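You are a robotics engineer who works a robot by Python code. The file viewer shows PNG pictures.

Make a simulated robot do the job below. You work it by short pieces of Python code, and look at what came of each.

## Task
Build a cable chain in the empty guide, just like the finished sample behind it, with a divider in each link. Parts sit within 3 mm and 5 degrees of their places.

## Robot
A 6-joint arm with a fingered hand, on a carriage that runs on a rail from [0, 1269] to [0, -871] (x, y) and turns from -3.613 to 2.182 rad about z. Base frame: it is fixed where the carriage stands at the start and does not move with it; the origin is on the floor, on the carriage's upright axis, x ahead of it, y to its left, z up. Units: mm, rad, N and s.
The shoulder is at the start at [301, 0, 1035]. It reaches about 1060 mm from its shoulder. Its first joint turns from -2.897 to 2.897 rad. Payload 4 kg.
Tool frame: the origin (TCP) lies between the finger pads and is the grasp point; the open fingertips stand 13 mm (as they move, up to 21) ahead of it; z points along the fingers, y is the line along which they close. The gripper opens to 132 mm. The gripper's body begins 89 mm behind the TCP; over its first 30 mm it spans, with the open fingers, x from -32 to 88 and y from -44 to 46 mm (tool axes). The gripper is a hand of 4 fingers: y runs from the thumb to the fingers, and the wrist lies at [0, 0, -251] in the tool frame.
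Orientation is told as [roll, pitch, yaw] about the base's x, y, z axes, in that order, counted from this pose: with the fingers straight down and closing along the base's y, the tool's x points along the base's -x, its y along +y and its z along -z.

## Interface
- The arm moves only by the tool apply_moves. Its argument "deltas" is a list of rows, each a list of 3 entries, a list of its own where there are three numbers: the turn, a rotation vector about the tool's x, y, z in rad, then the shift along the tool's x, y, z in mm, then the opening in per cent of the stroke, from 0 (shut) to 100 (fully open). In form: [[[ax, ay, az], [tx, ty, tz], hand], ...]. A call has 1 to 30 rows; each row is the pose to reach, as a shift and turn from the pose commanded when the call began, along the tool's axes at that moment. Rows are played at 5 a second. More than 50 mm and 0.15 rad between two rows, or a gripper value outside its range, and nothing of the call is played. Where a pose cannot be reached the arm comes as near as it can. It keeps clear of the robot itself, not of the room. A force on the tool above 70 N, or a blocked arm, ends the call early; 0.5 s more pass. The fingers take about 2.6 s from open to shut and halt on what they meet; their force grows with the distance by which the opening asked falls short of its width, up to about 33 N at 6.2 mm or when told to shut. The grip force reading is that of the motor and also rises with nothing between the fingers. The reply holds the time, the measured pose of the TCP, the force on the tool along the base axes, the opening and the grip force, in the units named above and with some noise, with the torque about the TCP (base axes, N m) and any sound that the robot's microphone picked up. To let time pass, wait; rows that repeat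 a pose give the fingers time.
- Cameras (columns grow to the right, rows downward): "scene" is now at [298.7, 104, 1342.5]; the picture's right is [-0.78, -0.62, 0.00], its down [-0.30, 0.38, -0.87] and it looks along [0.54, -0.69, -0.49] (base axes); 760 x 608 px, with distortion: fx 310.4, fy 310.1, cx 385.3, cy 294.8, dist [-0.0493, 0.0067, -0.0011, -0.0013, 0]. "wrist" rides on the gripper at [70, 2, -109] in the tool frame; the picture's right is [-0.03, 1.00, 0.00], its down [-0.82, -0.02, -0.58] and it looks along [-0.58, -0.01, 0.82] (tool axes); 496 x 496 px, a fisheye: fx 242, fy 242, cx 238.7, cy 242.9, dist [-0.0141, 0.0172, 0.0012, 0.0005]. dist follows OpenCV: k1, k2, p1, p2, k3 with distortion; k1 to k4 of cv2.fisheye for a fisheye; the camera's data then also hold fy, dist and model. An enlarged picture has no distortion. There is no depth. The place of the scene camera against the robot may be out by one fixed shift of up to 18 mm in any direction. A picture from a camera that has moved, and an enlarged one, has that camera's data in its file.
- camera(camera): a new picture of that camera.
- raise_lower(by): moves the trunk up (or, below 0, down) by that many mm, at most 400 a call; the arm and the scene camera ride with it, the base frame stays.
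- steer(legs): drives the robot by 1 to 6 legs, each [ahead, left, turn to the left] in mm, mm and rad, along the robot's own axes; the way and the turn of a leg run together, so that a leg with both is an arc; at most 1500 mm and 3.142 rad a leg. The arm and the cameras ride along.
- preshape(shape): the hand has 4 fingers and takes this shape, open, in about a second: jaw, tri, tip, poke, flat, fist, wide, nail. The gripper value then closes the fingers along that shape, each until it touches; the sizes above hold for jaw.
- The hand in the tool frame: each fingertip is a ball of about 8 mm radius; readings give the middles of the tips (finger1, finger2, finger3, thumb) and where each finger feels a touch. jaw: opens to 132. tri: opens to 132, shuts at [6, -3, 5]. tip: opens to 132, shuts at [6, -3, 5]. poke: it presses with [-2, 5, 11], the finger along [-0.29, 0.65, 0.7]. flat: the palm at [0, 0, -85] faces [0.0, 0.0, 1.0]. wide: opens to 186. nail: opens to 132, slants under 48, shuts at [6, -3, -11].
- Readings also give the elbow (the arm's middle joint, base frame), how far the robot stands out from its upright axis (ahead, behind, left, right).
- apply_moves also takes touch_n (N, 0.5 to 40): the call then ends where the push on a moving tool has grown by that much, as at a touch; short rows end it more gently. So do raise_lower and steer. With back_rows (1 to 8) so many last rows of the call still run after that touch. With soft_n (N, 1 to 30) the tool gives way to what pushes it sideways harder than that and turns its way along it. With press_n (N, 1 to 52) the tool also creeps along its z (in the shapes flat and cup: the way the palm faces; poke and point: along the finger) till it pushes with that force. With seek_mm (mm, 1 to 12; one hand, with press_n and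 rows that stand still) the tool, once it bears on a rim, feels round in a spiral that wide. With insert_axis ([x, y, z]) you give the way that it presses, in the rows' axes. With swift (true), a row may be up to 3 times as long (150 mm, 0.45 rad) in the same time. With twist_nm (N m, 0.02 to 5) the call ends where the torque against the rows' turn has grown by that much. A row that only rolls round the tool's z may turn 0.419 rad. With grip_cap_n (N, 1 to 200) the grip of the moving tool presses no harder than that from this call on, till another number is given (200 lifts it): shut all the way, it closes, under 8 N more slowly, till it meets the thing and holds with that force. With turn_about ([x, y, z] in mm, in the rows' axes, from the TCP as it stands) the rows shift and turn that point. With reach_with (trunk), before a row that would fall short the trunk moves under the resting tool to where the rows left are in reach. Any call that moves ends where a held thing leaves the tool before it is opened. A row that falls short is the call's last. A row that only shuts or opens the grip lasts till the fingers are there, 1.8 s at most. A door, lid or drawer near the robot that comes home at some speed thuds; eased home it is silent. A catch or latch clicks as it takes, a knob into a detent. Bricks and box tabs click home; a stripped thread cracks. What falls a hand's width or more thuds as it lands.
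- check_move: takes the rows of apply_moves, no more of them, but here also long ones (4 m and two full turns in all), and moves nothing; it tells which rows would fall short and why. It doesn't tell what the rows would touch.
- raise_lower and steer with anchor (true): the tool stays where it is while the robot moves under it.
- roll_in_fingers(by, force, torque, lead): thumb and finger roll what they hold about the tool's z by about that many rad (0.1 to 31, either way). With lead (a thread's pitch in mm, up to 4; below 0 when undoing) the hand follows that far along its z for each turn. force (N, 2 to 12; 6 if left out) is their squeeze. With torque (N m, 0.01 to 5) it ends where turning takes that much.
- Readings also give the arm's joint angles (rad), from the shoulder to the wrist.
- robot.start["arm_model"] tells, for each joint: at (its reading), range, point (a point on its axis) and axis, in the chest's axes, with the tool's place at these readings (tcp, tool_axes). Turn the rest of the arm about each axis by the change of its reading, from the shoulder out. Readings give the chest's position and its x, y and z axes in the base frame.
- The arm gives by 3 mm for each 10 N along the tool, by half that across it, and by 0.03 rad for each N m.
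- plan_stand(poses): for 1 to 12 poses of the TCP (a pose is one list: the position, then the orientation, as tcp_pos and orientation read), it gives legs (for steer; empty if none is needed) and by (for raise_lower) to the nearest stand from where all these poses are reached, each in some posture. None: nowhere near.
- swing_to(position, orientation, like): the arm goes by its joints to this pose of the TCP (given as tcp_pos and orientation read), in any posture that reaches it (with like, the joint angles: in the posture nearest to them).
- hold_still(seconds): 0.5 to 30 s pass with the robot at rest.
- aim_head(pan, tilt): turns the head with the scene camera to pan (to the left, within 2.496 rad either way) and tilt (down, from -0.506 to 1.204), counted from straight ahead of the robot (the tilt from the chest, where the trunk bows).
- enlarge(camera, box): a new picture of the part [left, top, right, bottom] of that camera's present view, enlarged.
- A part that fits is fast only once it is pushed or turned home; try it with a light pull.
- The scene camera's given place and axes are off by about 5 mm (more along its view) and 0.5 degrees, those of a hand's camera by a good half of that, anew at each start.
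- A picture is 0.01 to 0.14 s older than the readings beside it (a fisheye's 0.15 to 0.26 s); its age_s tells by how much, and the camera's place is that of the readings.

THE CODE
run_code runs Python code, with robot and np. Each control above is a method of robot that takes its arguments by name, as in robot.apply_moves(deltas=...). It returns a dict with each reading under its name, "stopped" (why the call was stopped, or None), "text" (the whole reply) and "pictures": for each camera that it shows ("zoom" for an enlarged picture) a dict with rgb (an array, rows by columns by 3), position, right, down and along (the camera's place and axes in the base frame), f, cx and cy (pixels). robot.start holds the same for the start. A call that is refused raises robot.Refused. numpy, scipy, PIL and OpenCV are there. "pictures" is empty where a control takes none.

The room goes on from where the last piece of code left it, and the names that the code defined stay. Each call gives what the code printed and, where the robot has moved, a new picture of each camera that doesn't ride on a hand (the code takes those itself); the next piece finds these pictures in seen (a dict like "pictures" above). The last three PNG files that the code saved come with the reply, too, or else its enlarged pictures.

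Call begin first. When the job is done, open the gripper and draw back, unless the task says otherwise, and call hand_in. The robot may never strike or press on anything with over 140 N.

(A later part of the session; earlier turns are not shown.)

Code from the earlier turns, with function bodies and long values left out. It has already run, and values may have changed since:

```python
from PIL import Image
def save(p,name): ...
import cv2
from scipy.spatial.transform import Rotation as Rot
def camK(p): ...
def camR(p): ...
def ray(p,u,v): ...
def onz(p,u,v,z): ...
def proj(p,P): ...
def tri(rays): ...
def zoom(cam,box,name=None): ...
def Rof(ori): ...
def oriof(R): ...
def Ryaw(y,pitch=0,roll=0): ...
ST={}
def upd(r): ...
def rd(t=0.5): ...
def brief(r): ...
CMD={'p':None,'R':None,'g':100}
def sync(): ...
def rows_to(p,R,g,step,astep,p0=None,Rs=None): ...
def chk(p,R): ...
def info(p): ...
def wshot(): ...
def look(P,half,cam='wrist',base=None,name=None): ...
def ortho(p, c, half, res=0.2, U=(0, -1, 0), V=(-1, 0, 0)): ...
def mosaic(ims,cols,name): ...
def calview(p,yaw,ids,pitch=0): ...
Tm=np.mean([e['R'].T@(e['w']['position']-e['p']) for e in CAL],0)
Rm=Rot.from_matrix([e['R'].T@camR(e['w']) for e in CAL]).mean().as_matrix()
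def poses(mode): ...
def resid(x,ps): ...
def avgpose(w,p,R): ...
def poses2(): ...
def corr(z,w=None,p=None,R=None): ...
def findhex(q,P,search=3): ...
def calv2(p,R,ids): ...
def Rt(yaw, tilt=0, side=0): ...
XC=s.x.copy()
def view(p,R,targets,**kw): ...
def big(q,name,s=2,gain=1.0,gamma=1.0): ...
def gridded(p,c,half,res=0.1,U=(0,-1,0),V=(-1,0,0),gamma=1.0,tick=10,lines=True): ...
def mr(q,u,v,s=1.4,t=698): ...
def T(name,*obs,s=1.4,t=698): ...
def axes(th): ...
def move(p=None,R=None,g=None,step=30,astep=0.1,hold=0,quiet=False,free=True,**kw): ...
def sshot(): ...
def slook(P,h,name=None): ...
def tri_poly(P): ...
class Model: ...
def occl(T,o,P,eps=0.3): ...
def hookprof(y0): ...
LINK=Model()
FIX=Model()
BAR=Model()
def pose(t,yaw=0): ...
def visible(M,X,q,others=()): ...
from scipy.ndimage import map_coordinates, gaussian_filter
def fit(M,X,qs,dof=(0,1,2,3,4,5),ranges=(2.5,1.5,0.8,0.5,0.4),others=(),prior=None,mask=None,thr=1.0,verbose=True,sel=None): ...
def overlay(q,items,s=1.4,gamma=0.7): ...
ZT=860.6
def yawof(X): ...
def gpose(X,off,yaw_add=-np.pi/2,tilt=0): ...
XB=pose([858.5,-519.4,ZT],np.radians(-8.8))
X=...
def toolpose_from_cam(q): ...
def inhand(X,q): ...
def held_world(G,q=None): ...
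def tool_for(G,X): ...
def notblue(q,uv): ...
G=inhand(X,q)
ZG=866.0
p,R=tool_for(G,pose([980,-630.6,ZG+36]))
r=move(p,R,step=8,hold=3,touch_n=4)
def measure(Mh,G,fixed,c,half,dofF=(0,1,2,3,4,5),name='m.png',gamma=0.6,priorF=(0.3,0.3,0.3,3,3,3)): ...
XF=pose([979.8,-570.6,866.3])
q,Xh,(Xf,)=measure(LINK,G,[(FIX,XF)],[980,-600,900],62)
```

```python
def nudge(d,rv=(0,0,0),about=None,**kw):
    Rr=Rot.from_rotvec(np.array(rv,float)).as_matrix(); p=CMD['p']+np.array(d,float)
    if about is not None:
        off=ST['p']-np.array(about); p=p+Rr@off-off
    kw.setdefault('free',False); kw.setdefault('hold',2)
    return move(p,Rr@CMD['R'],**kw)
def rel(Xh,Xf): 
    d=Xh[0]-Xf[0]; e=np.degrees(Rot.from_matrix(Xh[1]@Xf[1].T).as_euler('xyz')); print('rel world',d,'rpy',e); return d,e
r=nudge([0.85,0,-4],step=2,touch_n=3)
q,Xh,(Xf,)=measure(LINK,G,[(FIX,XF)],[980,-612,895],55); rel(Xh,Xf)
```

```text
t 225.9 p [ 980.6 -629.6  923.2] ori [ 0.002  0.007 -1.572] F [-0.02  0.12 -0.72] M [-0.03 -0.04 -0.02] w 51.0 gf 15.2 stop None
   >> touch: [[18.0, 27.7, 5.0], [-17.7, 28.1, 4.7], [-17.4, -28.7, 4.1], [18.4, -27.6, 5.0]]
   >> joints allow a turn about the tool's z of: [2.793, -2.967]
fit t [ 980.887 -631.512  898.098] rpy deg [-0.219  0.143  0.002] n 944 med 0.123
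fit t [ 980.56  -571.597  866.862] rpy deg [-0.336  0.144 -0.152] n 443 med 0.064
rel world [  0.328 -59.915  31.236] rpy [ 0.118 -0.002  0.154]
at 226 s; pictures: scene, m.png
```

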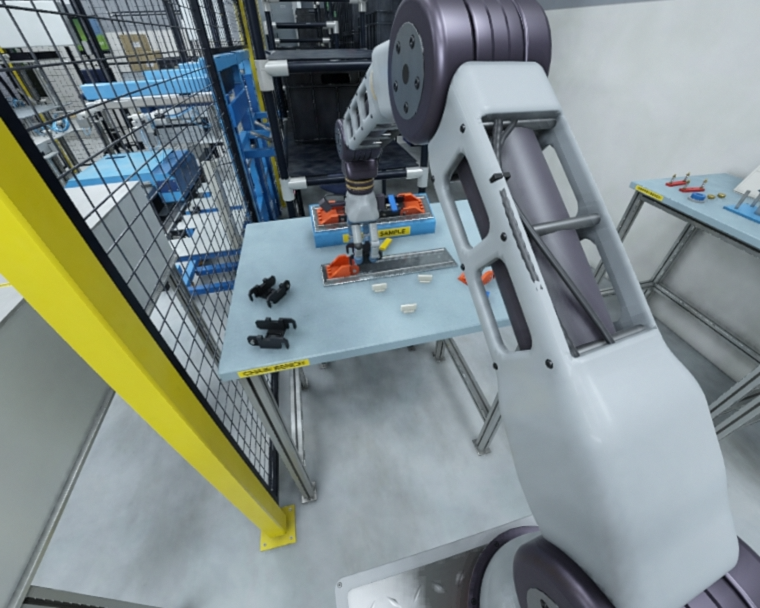

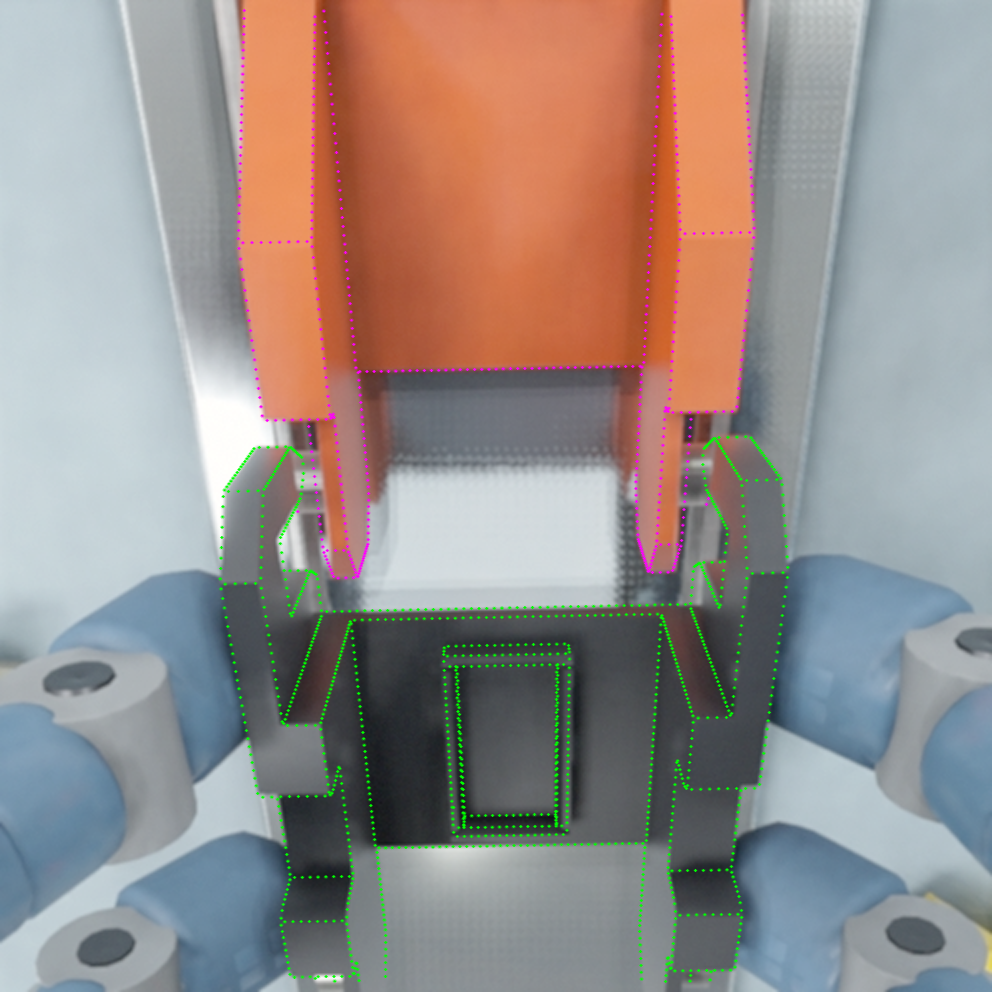

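```python
r=nudge([-0.2,0,-12],step=2,touch_n=3)
if not r['stopped']:
    r=nudge([0,0,-14],step=2,touch_n=3)
q,Xh,(Xf,)=measure(LINK,G,[(FIX,XF)],[980,-615,885],55); rel(Xh,Xf)
```

```text
t 227.9 p [ 979.7 -627.1  912.1] ori [ 0.004  0.007 -1.574] F [-0.12 -2.33  0.48] M [-0.03 -0.01 -0.07] w 50.6 gf 15.1 stop None
   >> touch: [[18.0, 28.4, 5.5], [-18.3, 27.9, 4.7], [-18.4, -27.9, 4.8], [17.8, -28.5, 4.8]]
   >> joints allow a turn about the tool's z of: [2.793, -2.967]
t 229.7 p [ 981.  -629.3  902.6] ori [ 0.001  0.005 -1.571] F [-0.6 -3.2 -1.3] M [-0.03 -0.01  0.  ] w 51.0 gf 15.1 stop stopped in row 6: the force on the tool changed by as much as was asked; the commanded pose now lies on the row's line, as far along as the tool got
   >> touch: [[18.2, 27.7, 4.1], [-17.9, 28.4, 5.2], [-17.6, -27.9, 5.5], [18.1, -28.5, 4.9]]
   >> joints allow a turn about the tool's z of: [2.793, -2.967]
   >> stopped in row 6: the force on the tool changed by as much as was asked; the commanded pose now lies on the row's line, as far along as the tool got
fit t [ 980.955 -630.985  877.204] rpy deg [-0.469 -0.133  0.09 ] n 886 med 0.104
fit t [ 980.358 -571.593  866.556] rpy deg [-0.346  0.184 -0.067] n 421 med 0.06
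rel world [  0.597 -59.392  10.647] rpy [-0.123 -0.318  0.157]
at 230 s; pictures: scene, m.png
```

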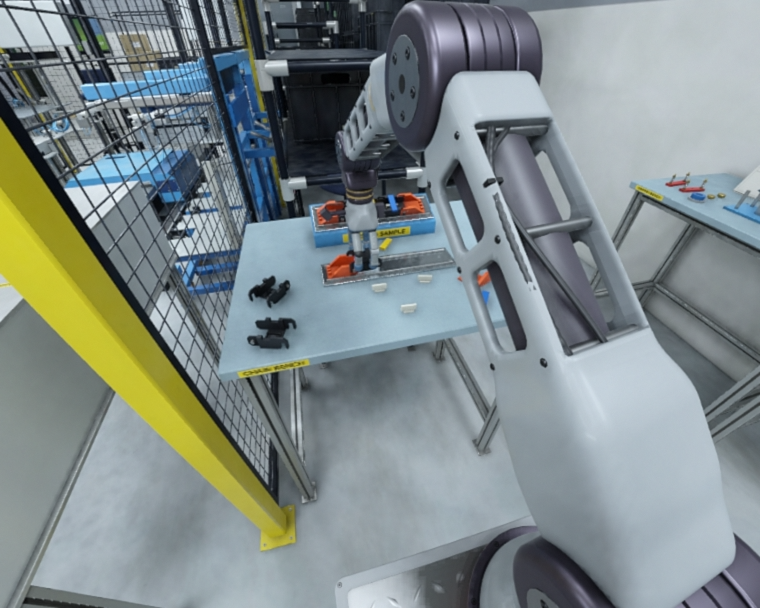

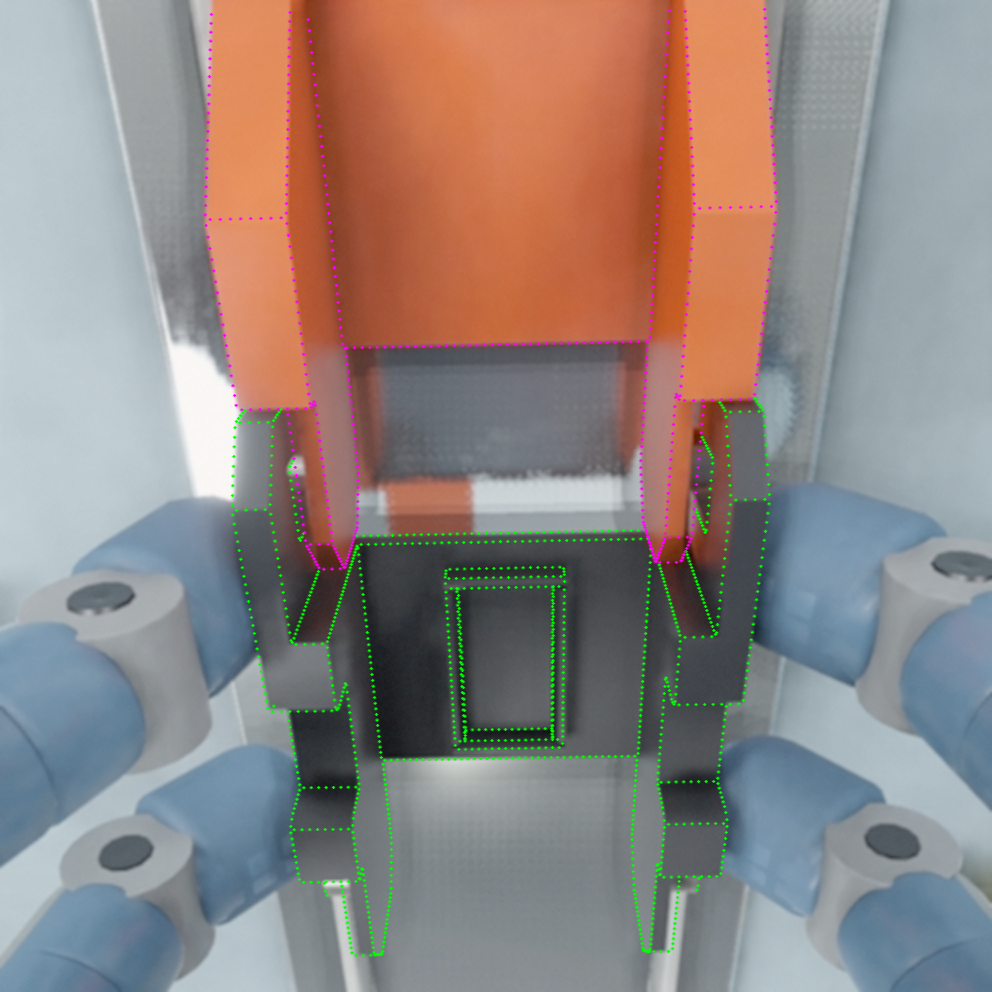

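```python
r=nudge([-0.5,-0.9,0],step=1,hold=3)
r=nudge([0,0,-12],step=1.5,touch_n=4,hold=3)
q,Xh,(Xf,)=measure(LINK,G,[(FIX,XF)],[980,-615,880],55); rel(Xh,Xf)
```

```text
t 230.8 p [ 979.7 -628.6  902.1] ori [ 0.002  0.007 -1.571] F [ 0.42 -2.11  0.16] M [-0.02 -0.01 -0.03] w 51.0 gf 15.2 stop None
   >> touch: [[18.2, 28.3, 5.2], [-17.5, 28.3, 5.3], [-17.3, -28.1, 4.6], [18.0, -27.5, 5.1]]
   >> joints allow a turn about the tool's z of: [2.793, -2.967]
t 233.6 p [ 978.9 -629.   892.1] ori [ 0.001  0.007 -1.571] F [-0.13 -0.27 -0.13] M [0.   0.02 0.01] w 50.9 gf 14.7 stop None
   >> touch: [[18.0, 27.4, 4.5], [-18.2, 27.9, 4.6], [-18.2, -28.3, 5.0], [18.3, -27.5, 4.7]]
   >> joints allow a turn about the tool's z of: [2.793, -2.967]
fit t [ 979.057 -630.057  867.379] rpy deg [ 0.141 -0.104  0.05 ] n 832 med 0.109
fit t [ 979.445 -570.637  866.833] rpy deg [-0.133  0.154 -0.094] n 412 med 0.054
rel world [ -0.388 -59.419   0.547] rpy [ 0.274 -0.258  0.143]
at 234 s; pictures: scene, m.png
```

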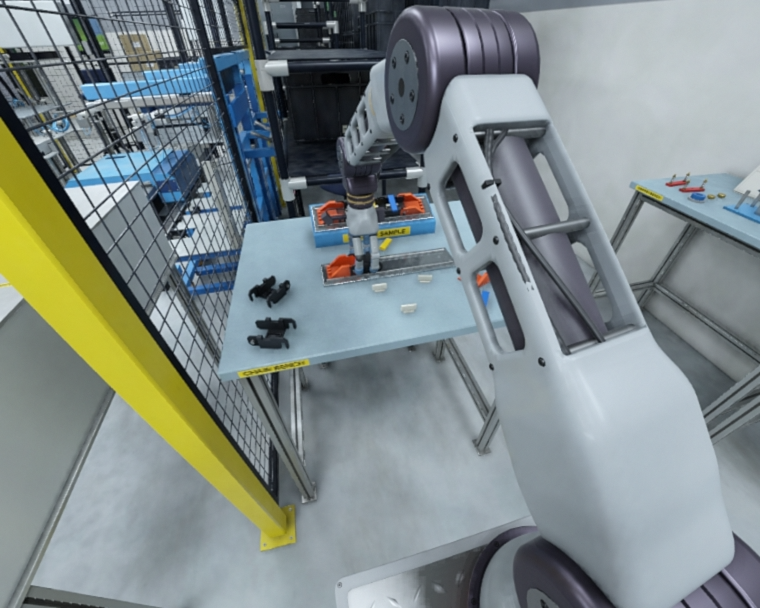

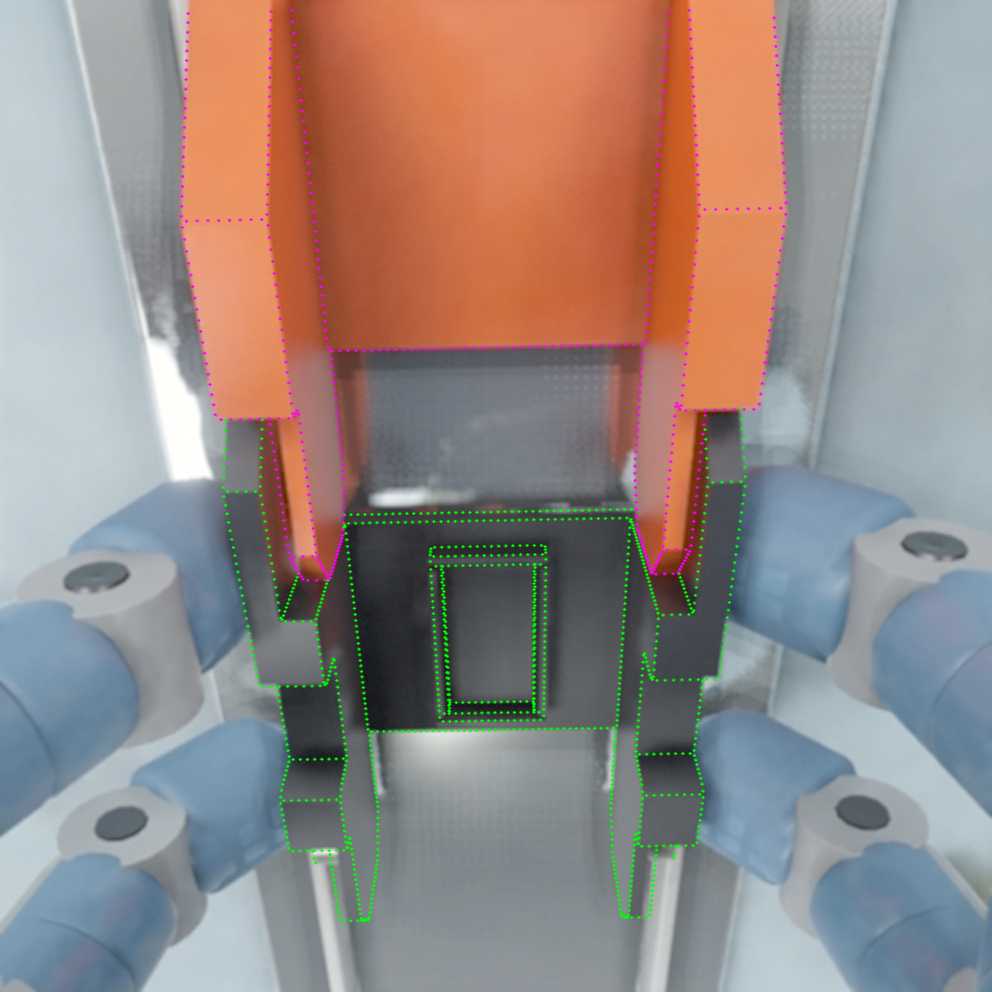

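```python
r=nudge([0.2,-0.3,-5],step=0.7,touch_n=8,hold=2)
r=rd(0.6); brief(r)
q,Xh,(Xf,)=measure(LINK,G,[(FIX,XF)],[980,-615,880],55); rel(Xh,Xf)
sshot(); slook([980,-615,880],60,'z.png')
```

```text
t 235.5 p [ 978.9 -629.4  891.8] ori [ 0.001  0.007 -1.571] F [ 0.3 -0.8  1.8] M [-0.01  0.03 -0.04] w 50.9 gf 14.4 stop stopped in row 7: the force on the tool changed by as much as was asked; the commanded pose now lies on the row's line, as far along as the tool got
   >> touch: [[18.8, 27.5, 5.0], [-18.1, 27.7, 5.1], [-17.6, -27.7, 5.1], [18.4, -27.4, 4.7]]
   >> joints allow a turn about the tool's z of: [2.793, -2.967]
   >> stopped in row 7: the force on the tool changed by as much as was asked; the commanded pose now lies on the row's line, as far along as the tool got
t 236.1 p [ 978.9 -629.4  891.8] ori [ 0.001  0.007 -1.571] F [-0.1   0.26  1.22] M [-0.01  0.04  0.01] w 50.9 gf 14.7 stop None
   >> touch: [[18.2, 27.5, 4.9], [-17.6, 28.3, 5.0], [-18.2, -28.1, 5.4], [17.6, -27.9, 5.3]]
fit t [ 979.066 -630.378  867.233] rpy deg [0.064 0.08  0.04 ] n 843 med 0.109
fit t [ 979.402 -570.642  866.893] rpy deg [-0.128  0.163 -0.088] n 404 med 0.055
rel world [ -0.337 -59.736   0.34 ] rpy [ 0.191 -0.083  0.128]
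at 236 s; pictures: scene, m.png, z.png
```

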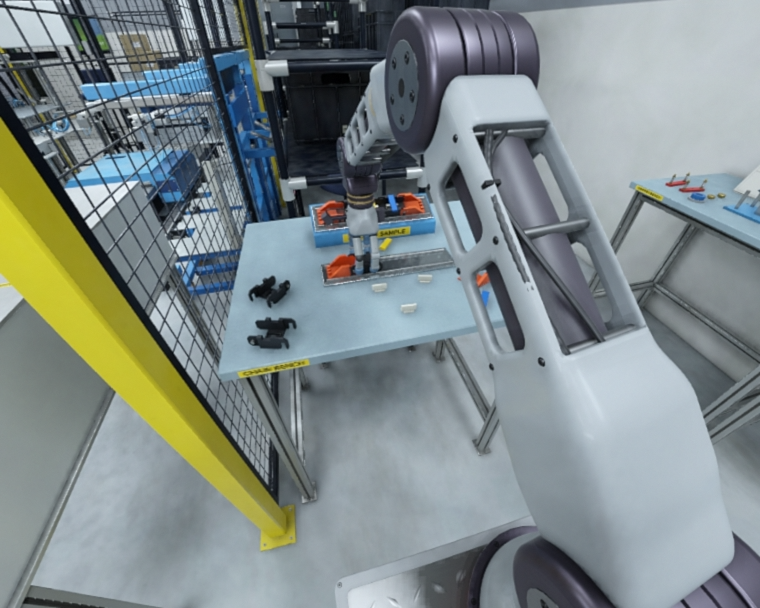

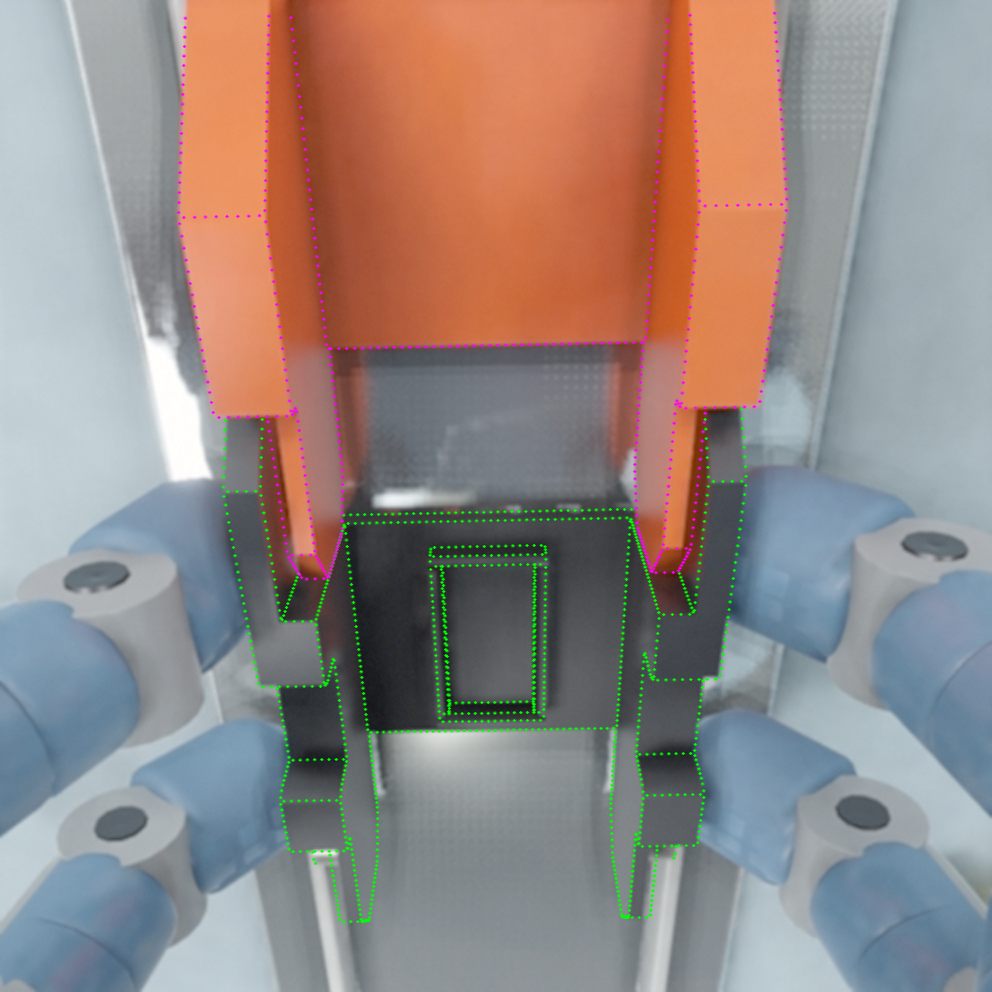

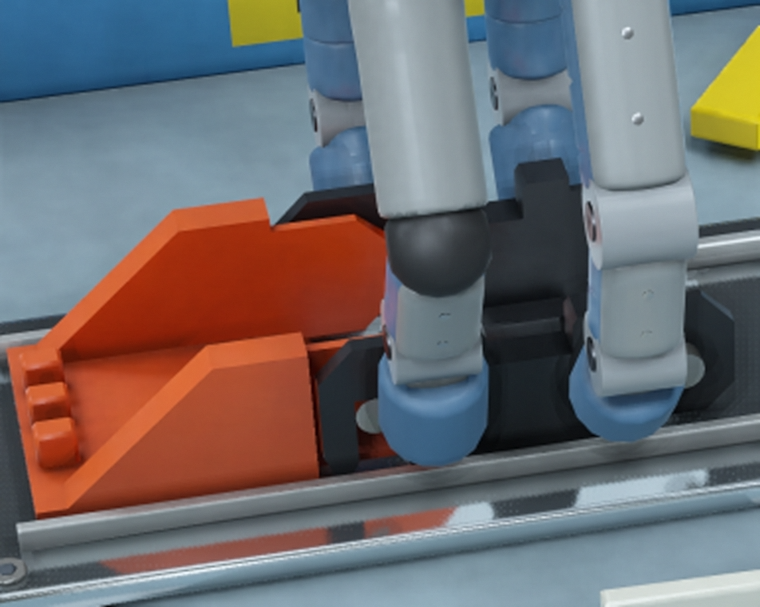

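```python
r=nudge([0.3,0,-8],step=0.7,touch_n=18,hold=2)
q,Xh,(Xf,)=measure(LINK,G,[(FIX,XF)],[980,-615,880],55,name=None); rel(Xh,Xf)
r=move(g=58,hold=6,free=False)
r=nudge([0,0,50],step=10)
wshot(); q=corr(look([980,-615,880],62)); X1=fit(LINK,pose([979.8,-630.4,866.5]),[q],others=[(FIX,XF)],mask=notblue); Xf=fit(FIX,XF,[q],others=[(LINK,X1)],mask=notblue); rel(X1,Xf)
Image.fromarray(overlay(q,[(LINK,X1),(FIX,Xf)],s=2,gamma=0.6)).save('m.png')
sshot(); slook([980,-615,880],60,'z.png')
```

```text
t 239.1 p [ 979.  -628.1  890.3] ori [ 0.004  0.007 -1.571] F [-2.17 -0.57 15.94] M [-0.01  0.12  0.01] w 51.6 gf 14.7 stop None
   >> touch: [[17.9, 28.0, 4.7], [-18.5, 28.2, 4.8], [-17.8, -28.2, 3.7], [17.9, -27.9, 4.4]]
   >> joints allow a turn about the tool's z of: [2.793, -2.967]
fit t [ 979.925 -630.848  867.17 ] rpy deg [0.118 0.269 0.046] n 833 med 0.103
fit t [ 980.371 -571.169  866.871] rpy deg [-0.08   0.137 -0.095] n 417 med 0.053
rel world [ -0.446 -59.678   0.3  ] rpy [0.198 0.132 0.14 ]
t 242.4 p [ 979.8 -628.5  891. ] ori [ 0.002  0.007 -1.571] F [ 0.08 -0.19  0.47] M [ 0.01  0.02 -0.01] w 76.0 gf 0.1 stop None
   >> joints allow a turn about the tool's z of: [2.793, -2.967]
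t 243.9 p [ 979.3 -630.1  931.1] ori [ 0.002  0.007 -1.571] F [ 0.58 -0.27  0.56] M [ 0.01  0.01 -0.02] w 76.0 gf 0.1 stop None
   >> joints allow a turn about the tool's z of: [2.793, -2.967]
fit t [ 979.71  -630.525  866.031] rpy deg [0.052 0.454 0.055] n 867 med 0.107
fit t [ 980.199 -570.599  866.076] rpy deg [-0.042  0.184 -0.063] n 470 med 0.082
rel world [ -0.489 -59.926  -0.045] rpy [0.094 0.269 0.118]
at 244 s; pictures: scene, m.png, z.png
```

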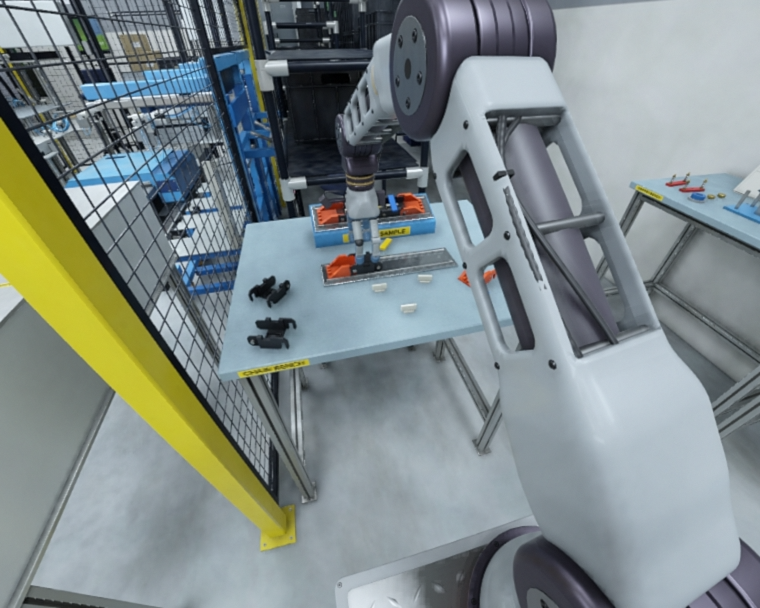

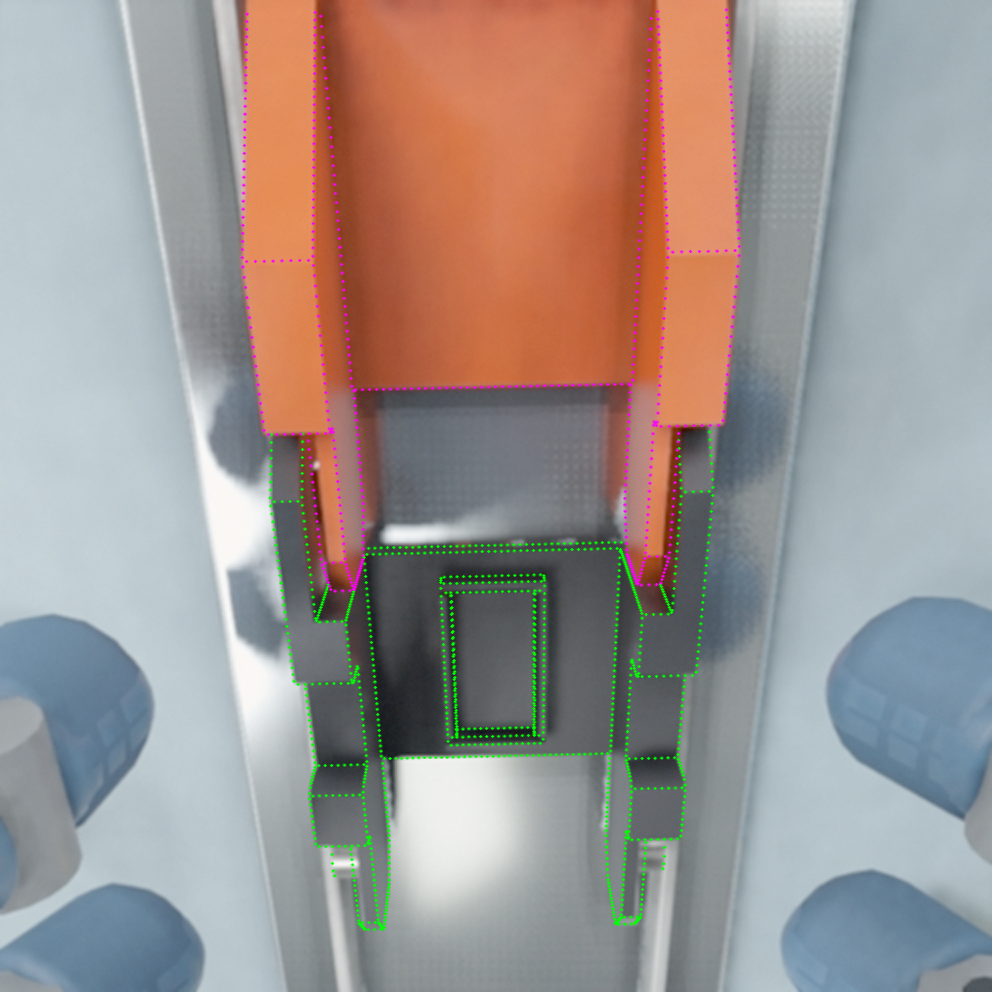

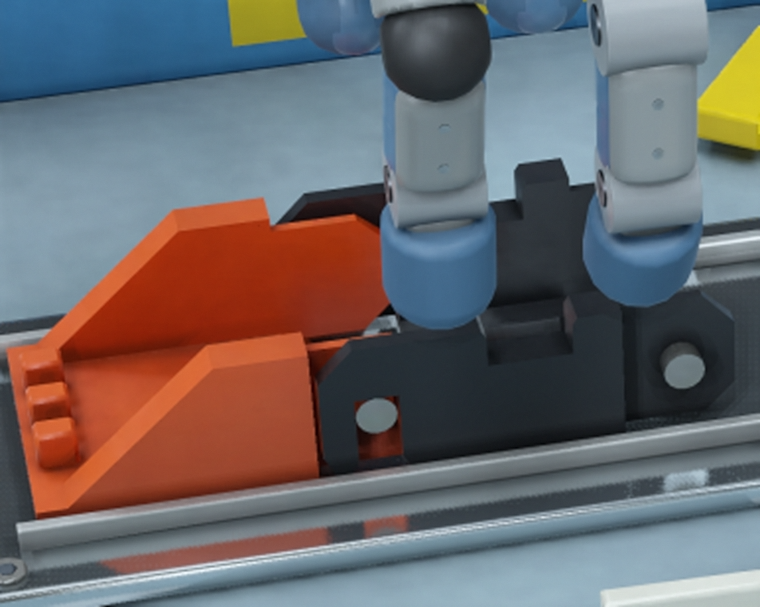

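```python
sync()
move([960,-600,990],Rt(-np.pi/2),g=26,quiet=True)
move([915,-555,950],Rt(0),quiet=True,hold=2)
r=move([916,-555,892],step=10,touch_n=3,hold=2)
r=nudge([14,0,0],step=0.7,touch_n=1.5); print(r['fingertips'])
r=rd(0.6); brief(r)
wshot(); q=corr(look([960,-575,885],50)); Xf=fit(FIX,XF,[q],mask=notblue,prior=(0.3,0.3,0.3,3,3,3)); print(toolpose_from_cam(q)[0])
Image.fromarray(overlay(q,[(FIX,Xf)],s=2,gamma=0.8)).save('m.png')
```

```text
t 251.7 p [ 915.6 -552.9  892.7] ori [ 0.005 -0.001 -0.003] F [ 0.03  0.02 -0.37] M [ 0.01 -0.01 -0.01] w 32.5 gf 0.1 stop None
   >> joints allow a turn about the tool's z of: [4.363, -1.571]
t 255.8 p [ 927.6 -554.5  892.8] ori [ 0.005  0.    -0.005] F [-1.   0.6 -0.6] M [ 0.01  0.   -0.04] w 32.6 gf 0.3 stop stopped in row 18: the force on the tool changed by as much as was asked; the commanded pose now lies on the row's line, as far along as the tool got
   >> touch: [-, -, [-26.5, -29.1, 0.4], -]
   >> joints allow a turn about the tool's z of: [4.363, -1.571]
   >> stopped in row 18: the force on the tool changed by as much as was asked; the commanded pose now lies on the row's line, as far along as the tool got
[[17.5, 25.8, 4.5], [-18.1, 25.5, 5.2], [-18.7, -24.9, 5.1], [18.3, -25.7, 6.4]]
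t 256.4 p [ 927.5 -554.4  892.7] ori [ 0.005  0.    -0.005] F [-1.02  0.37 -0.35] M [-0.02  0.01 -0.03] w 33.2 gf 0.0 stop None
   >> touch: [-, -, [-26.3, -30.4, -0.3], -]
fit t [ 979.574 -570.913  867.535] rpy deg [ 0.501  0.143 -0.002] n 481 med 0.117
[ 926.897 -555.131  893.007]
at 256 s; pictures: scene, m.png
```

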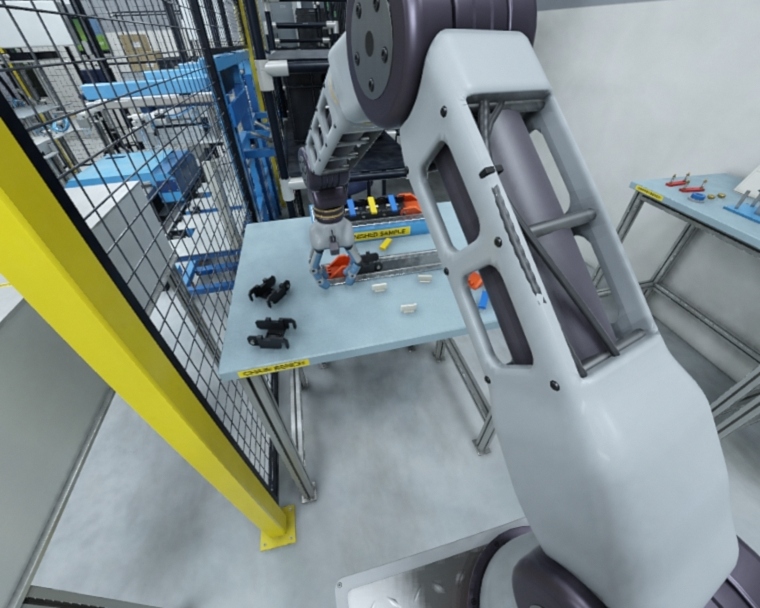

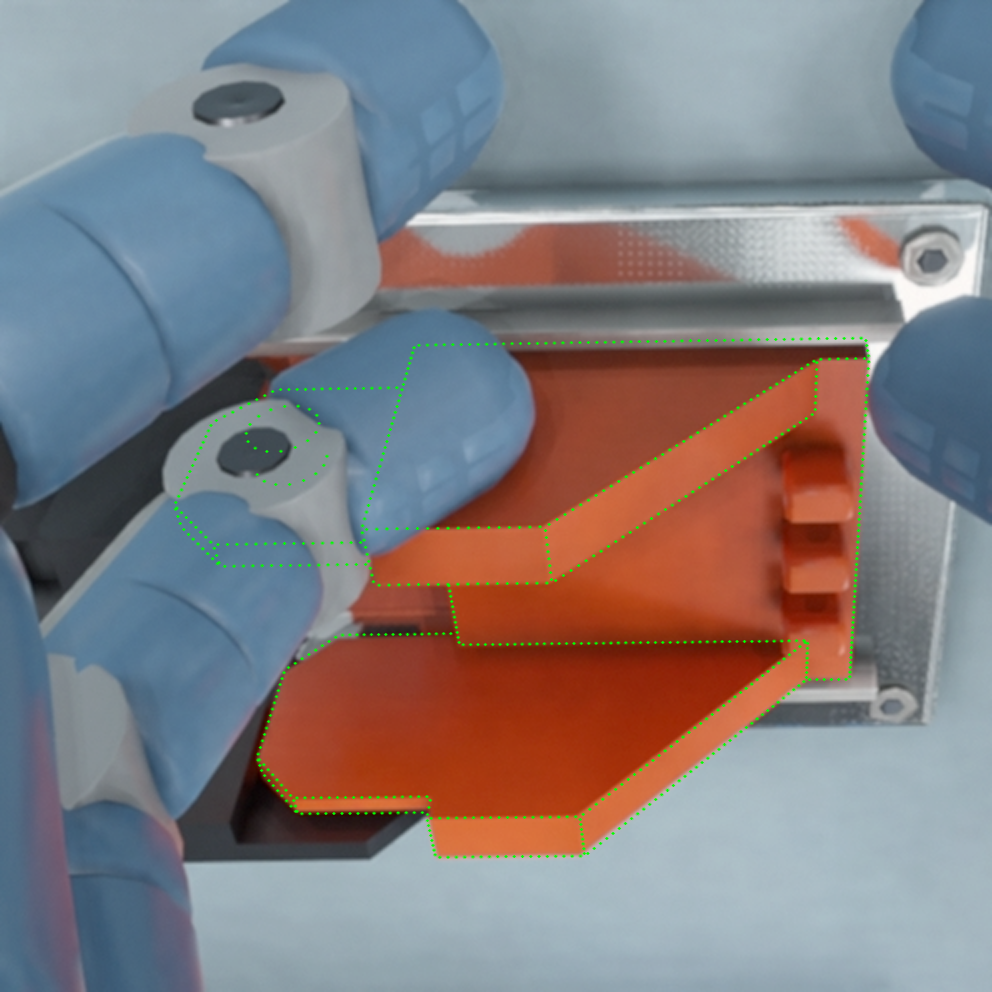

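```python
nudge([-10,0,0],step=5,quiet=True)
nudge([0,0,90],step=20,quiet=True); sync()
move([860,-600,1020],Rt(-0.7),g=60,quiet=True)
r=upd(robot.steer(legs=[[0,130,0]])); brief(r); sync(); print(r['robot x, y, heading'])
robot.aim_head(pan=-0.35,tilt=0.7)
qa,qc=view([880,-430,990],Rt(-0.7),[([920,-404,875],65),([785,-413,875],65)])
print(ST['r']['joint angles'])
mosaic([gridded(qa,[920,-404,891],60,0.2,gamma=0.6),gridded(qc,[785,-413,891],60,0.2,gamma=0.6)],2,'m.png')
```

```text
t 262.1 p [ 860.9 -473.4 1020.5] ori [ 0.002 -0.005 -0.695] F [0.  0.1 0.2] M [ 0.02 -0.01  0.02] w 79.5 gf 0.0 stop None
[2.0, -568.6, 0.002]
[-0.232, 0.522, 0.0, 1.538, 0.0, 1.08, -0.635]
at 265 s; pictures: scene, m.png
```

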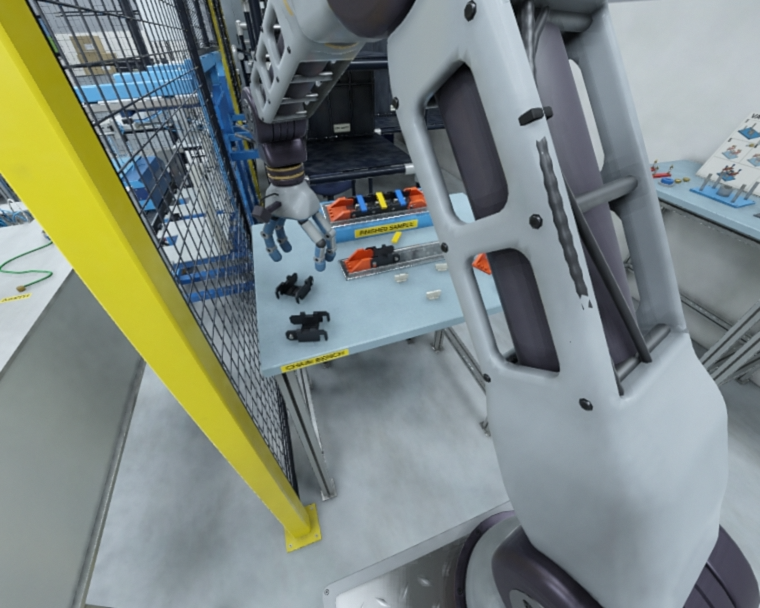

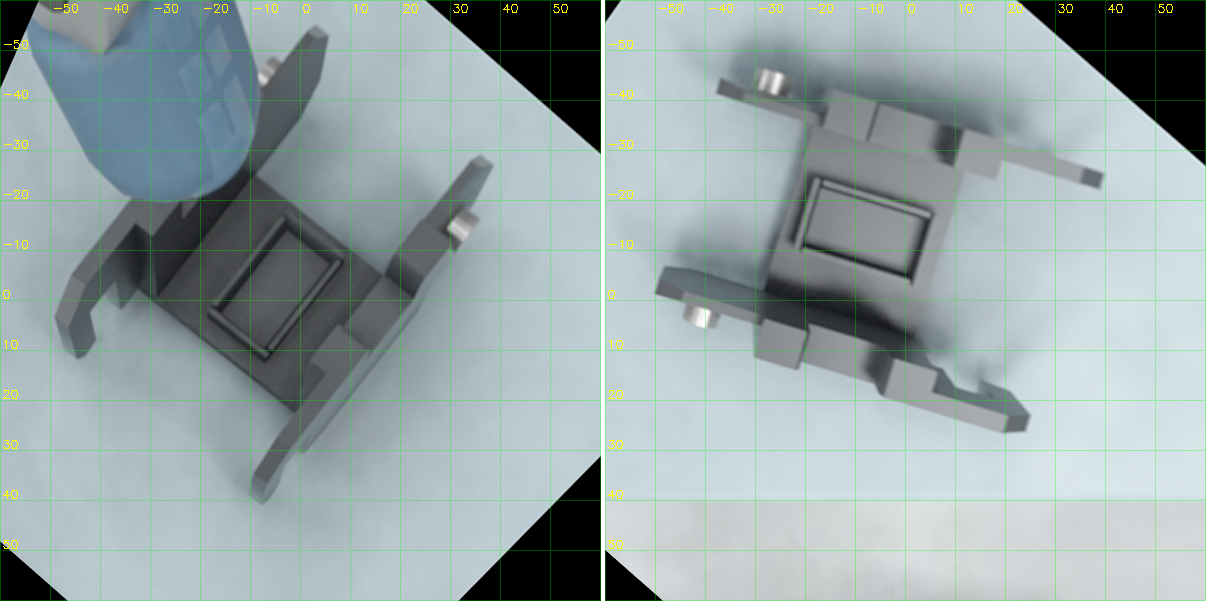

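```python
XA=fit(LINK,pose([923.7,-393.3,ZT],np.radians(51.7)),[qa],dof=(0,1,5),mask=notblue)
XCc=fit(LINK,pose([795.3,-407.6,ZT],np.radians(164)),[qc],dof=(0,1,5),mask=notblue)
def flat(X,z): return pose([X[0][0],X[0][1],z],yawof(X))
def hover_link(M,X,off=(0,3.5,26),ya=-np.pi/2):
    p,R=gpose(X,off,ya)
    move([p[0],p[1],max(CMD['p'][2],960)],R,g=60,quiet=True)
    q,=view(p+[0,0,35],R,[(X[0]+[0,0,15],60)]); brief(ST['r'])
    X=fit(M,X,[q],mask=notblue)
    Image.fromarray(overlay(q,[(M,X)],gamma=0.6)).save('m.png'); return X
XA=hover_link(LINK,XA)
```

```text
fit t [ 925.016 -393.918  860.6  ] rpy deg [ 0.     0.    51.642] n 467 med 0.131
fit t [ 795.319 -408.005  860.6  ] rpy deg [  0.      0.    163.193] n 985 med 0.167
t 267.0 p [ 923.  -391.7  920. ] ori [ 0.     0.    -0.665] F [ 0.21 -0.17 -0.36] M [0.01 0.   0.  ] w 79.5 gf 0.1 stop None
   >> joints allow a turn about the tool's z of: [3.491, -2.269]
fit t [ 925.764 -394.994  859.613] rpy deg [ 1.059 -0.202 51.458] n 557 med 0.133
at 267 s; pictures: scene, m.png
```

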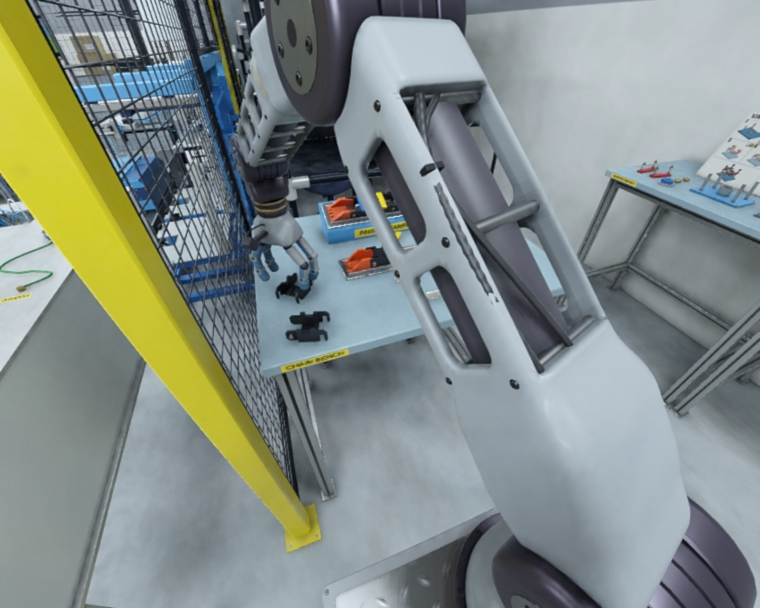

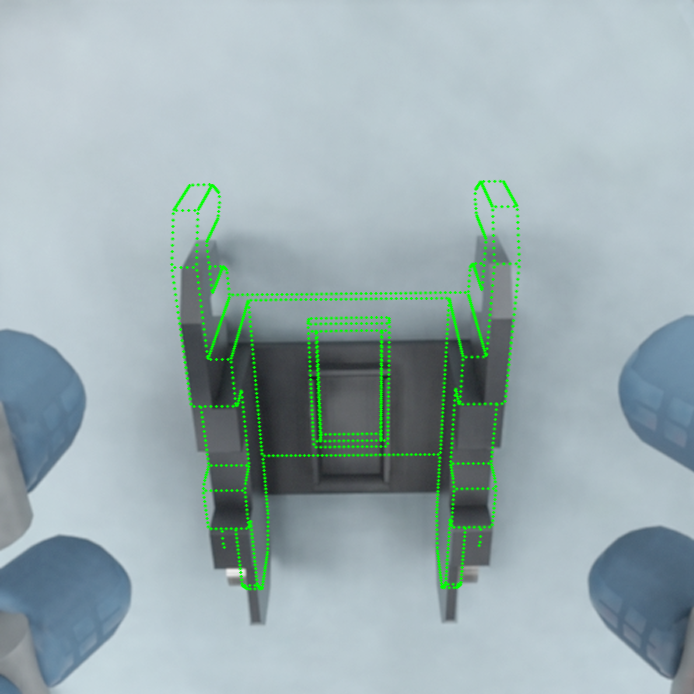

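```python
def coarse(M,X,q,rng=14,st=1.0,yaws=np.radians([-4,-2,0,2,4]),others=()):
    im=gaussian_filter(255*(np.asarray(q['rgb']).astype(np.float32)/255)**0.7,(2,2,0))
    gy,gx=np.gradient(im,axis=(0,1)); best=(-1,None)
    for dy_ in yaws:
        R=Rot.from_euler('z',dy_).as_matrix()@X[1]; vis=visible(M,(X[0],R),q,others); P=M.P[vis][::2]@R.T; D=M.D[vis][::2]@R.T
        for a in np.arange(-rng,rng+.1,st):
            for b in np.arange(-rng,rng+.1,st):
                t=X[0]+[a,b,0]; uv=proj(q,P+t); tg=proj(q,P+t+D)-uv; tg/=np.linalg.norm(tg,axis=1)[:,None]+1e-9
                u=np.clip(uv[:,0].round().astype(int),0,im.shape[1]-1);v=np.clip(uv[:,1].round().astype(int),0,im.shape[0]-1)
                s=np.mean(np.sqrt(np.linalg.norm(-gx[v,u]*tg[:,1:2]+gy[v,u]*tg[:,0:1],axis=1)))
                if s>best[0]: best=(s,(t,R))
    return best[1]
q=corr(look(XA[0]+[0,0,15],65))
XA=fit(LINK,coarse(LINK,flat(XA,ZT),q),[q],mask=notblue)
Image.fromarray(overlay(q,[(LINK,XA)],gamma=0.6)).save('m.png')
```

```text
fit t [ 933.542 -401.278  859.788] rpy deg [-0.117  0.103 51.642] n 1117 med 0.114
at 267 s; pictures: m.png
```

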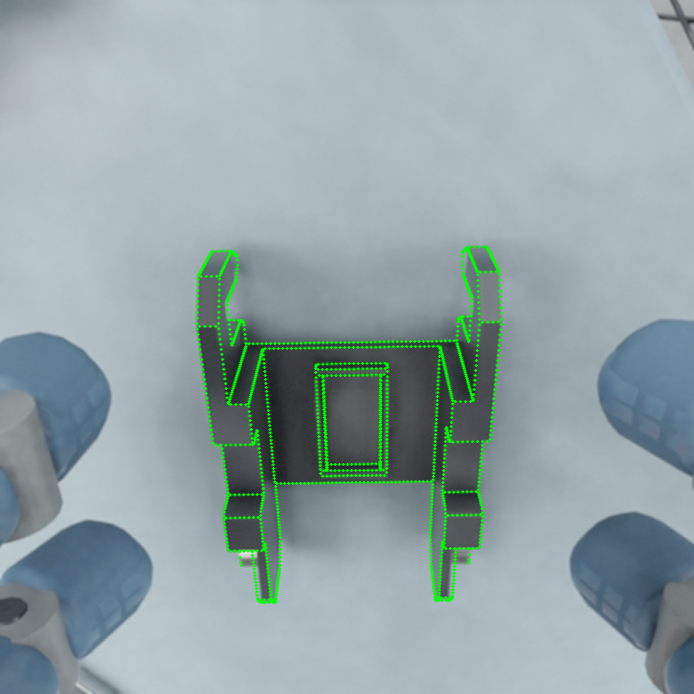

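```python
def pick_link(M,X,off=(0,3.5,26),ya=-np.pi/2):
    p,R=gpose(flat(X,ZT),off,ya)
    move(p+[0,0,30],R,quiet=True,step=8)
    r=move(p+[0,0,0.5],R,step=8,touch_n=4,hold=1)
    assert not r['stopped']
    r=move(g=30,hold=10,grip_cap_n=15)
    r=move(p+[0,0,70],R,step=10,hold=3)
    wshot(); Xg=(flat(X,ZT)[0]+[0,0,70],flat(X,ZT)[1]); q=corr(look(Xg[0]+[0,0,15],55)); Xg=fit(M,Xg,[q],mask=notblue)
    Image.fromarray(overlay(q,[(M,Xg)],gamma=0.6)).save('g.png')
    G=inhand(Xg,q); print('G',G[0]); return G
G=pick_link(LINK,XA)
X1=pose([979.7,-630.5,866.2])
p,R=tool_for(G,pose([979.8,-690.6,ZG+70]))
move(p,R,step=20,quiet=True)
p,R=tool_for(G,pose([979.8,-690.6,ZG+35]))
r=move(p,R,step=8,hold=3,touch_n=4)
q,Xh,(Xa,Xf)=measure(LINK,G,[(LINK,X1),(FIX,XF)],[980,-660,895],62); rel(Xh,Xa)
```

```text
t 269.6 p [ 930.7 -398.3  887.5] ori [ 0.     0.    -0.674] F [ 0.5 -0.5  0.4] M [-0.01  0.04 -0.01] w 79.5 gf 0.0 stop None
   >> joints allow a turn about the tool's z of: [3.665, -2.269]
t 272.8 p [ 930.6 -398.3  887.6] ori [ 0.     0.    -0.674] F [ 0.07 -0.05  0.15] M [0.01 0.04 0.04] w 49.4 gf 14.6 stop None
   >> touch: [[18.2, 29.1, 4.7], [-18.1, 29.1, 4.8], [-17.6, -26.7, 5.2], [18.7, -27.5, 5.0]]
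   >> joints allow a turn about the tool's z of: [3.665, -2.269]
t 274.8 p [ 930.4 -399.9  956.4] ori [ 0.     0.    -0.674] F [-0.17 -0.26 -0.32] M [ 0.01 -0.02 -0.01] w 49.4 gf 15.0 stop None
   >> touch: [[17.9, 28.5, 4.8], [-17.8, 29.5, 5.3], [-17.7, -26.3, 4.1], [18.4, -27.0, 4.6]]
   >> joints allow a turn about the tool's z of: [3.665, -2.269]
fit t [ 934.111 -402.026  930.472] rpy deg [-0.019  0.385 51.455] n 1021 med 0.119
G [-4.442  1.064 26.526]
t 280.6 p [ 978.2 -687.2  928.7] ori [ 0.008  0.002 -1.577] F [-0.12 -0.33 -0.42] M [-0.02 -0.01 -0.01] w 49.4 gf 14.4 stop None
   >> touch: [[18.0, 29.5, 5.0], [-17.6, 29.0, 5.9], [-17.5, -27.2, 4.3], [17.6, -27.1, 5.2]]
   >> joints allow a turn about the tool's z of: [3.142, -2.793]
fit t [ 979.645 -691.349  902.677] rpy deg [ 0.107  0.038 -0.161] n 812 med 0.135
fit t [ 979.737 -631.613  867.584] rpy deg [-0.224  0.411 -0.253] n 912 med 0.122
fit t [ 979.88  -571.517  866.94 ] rpy deg [-1.014  0.029 -0.09 ] n 212 med 0.075
rel world [ -0.093 -59.736  35.092] rpy [ 0.33  -0.374  0.09 ]
at 281 s; pictures: scene, g.png, m.png
```

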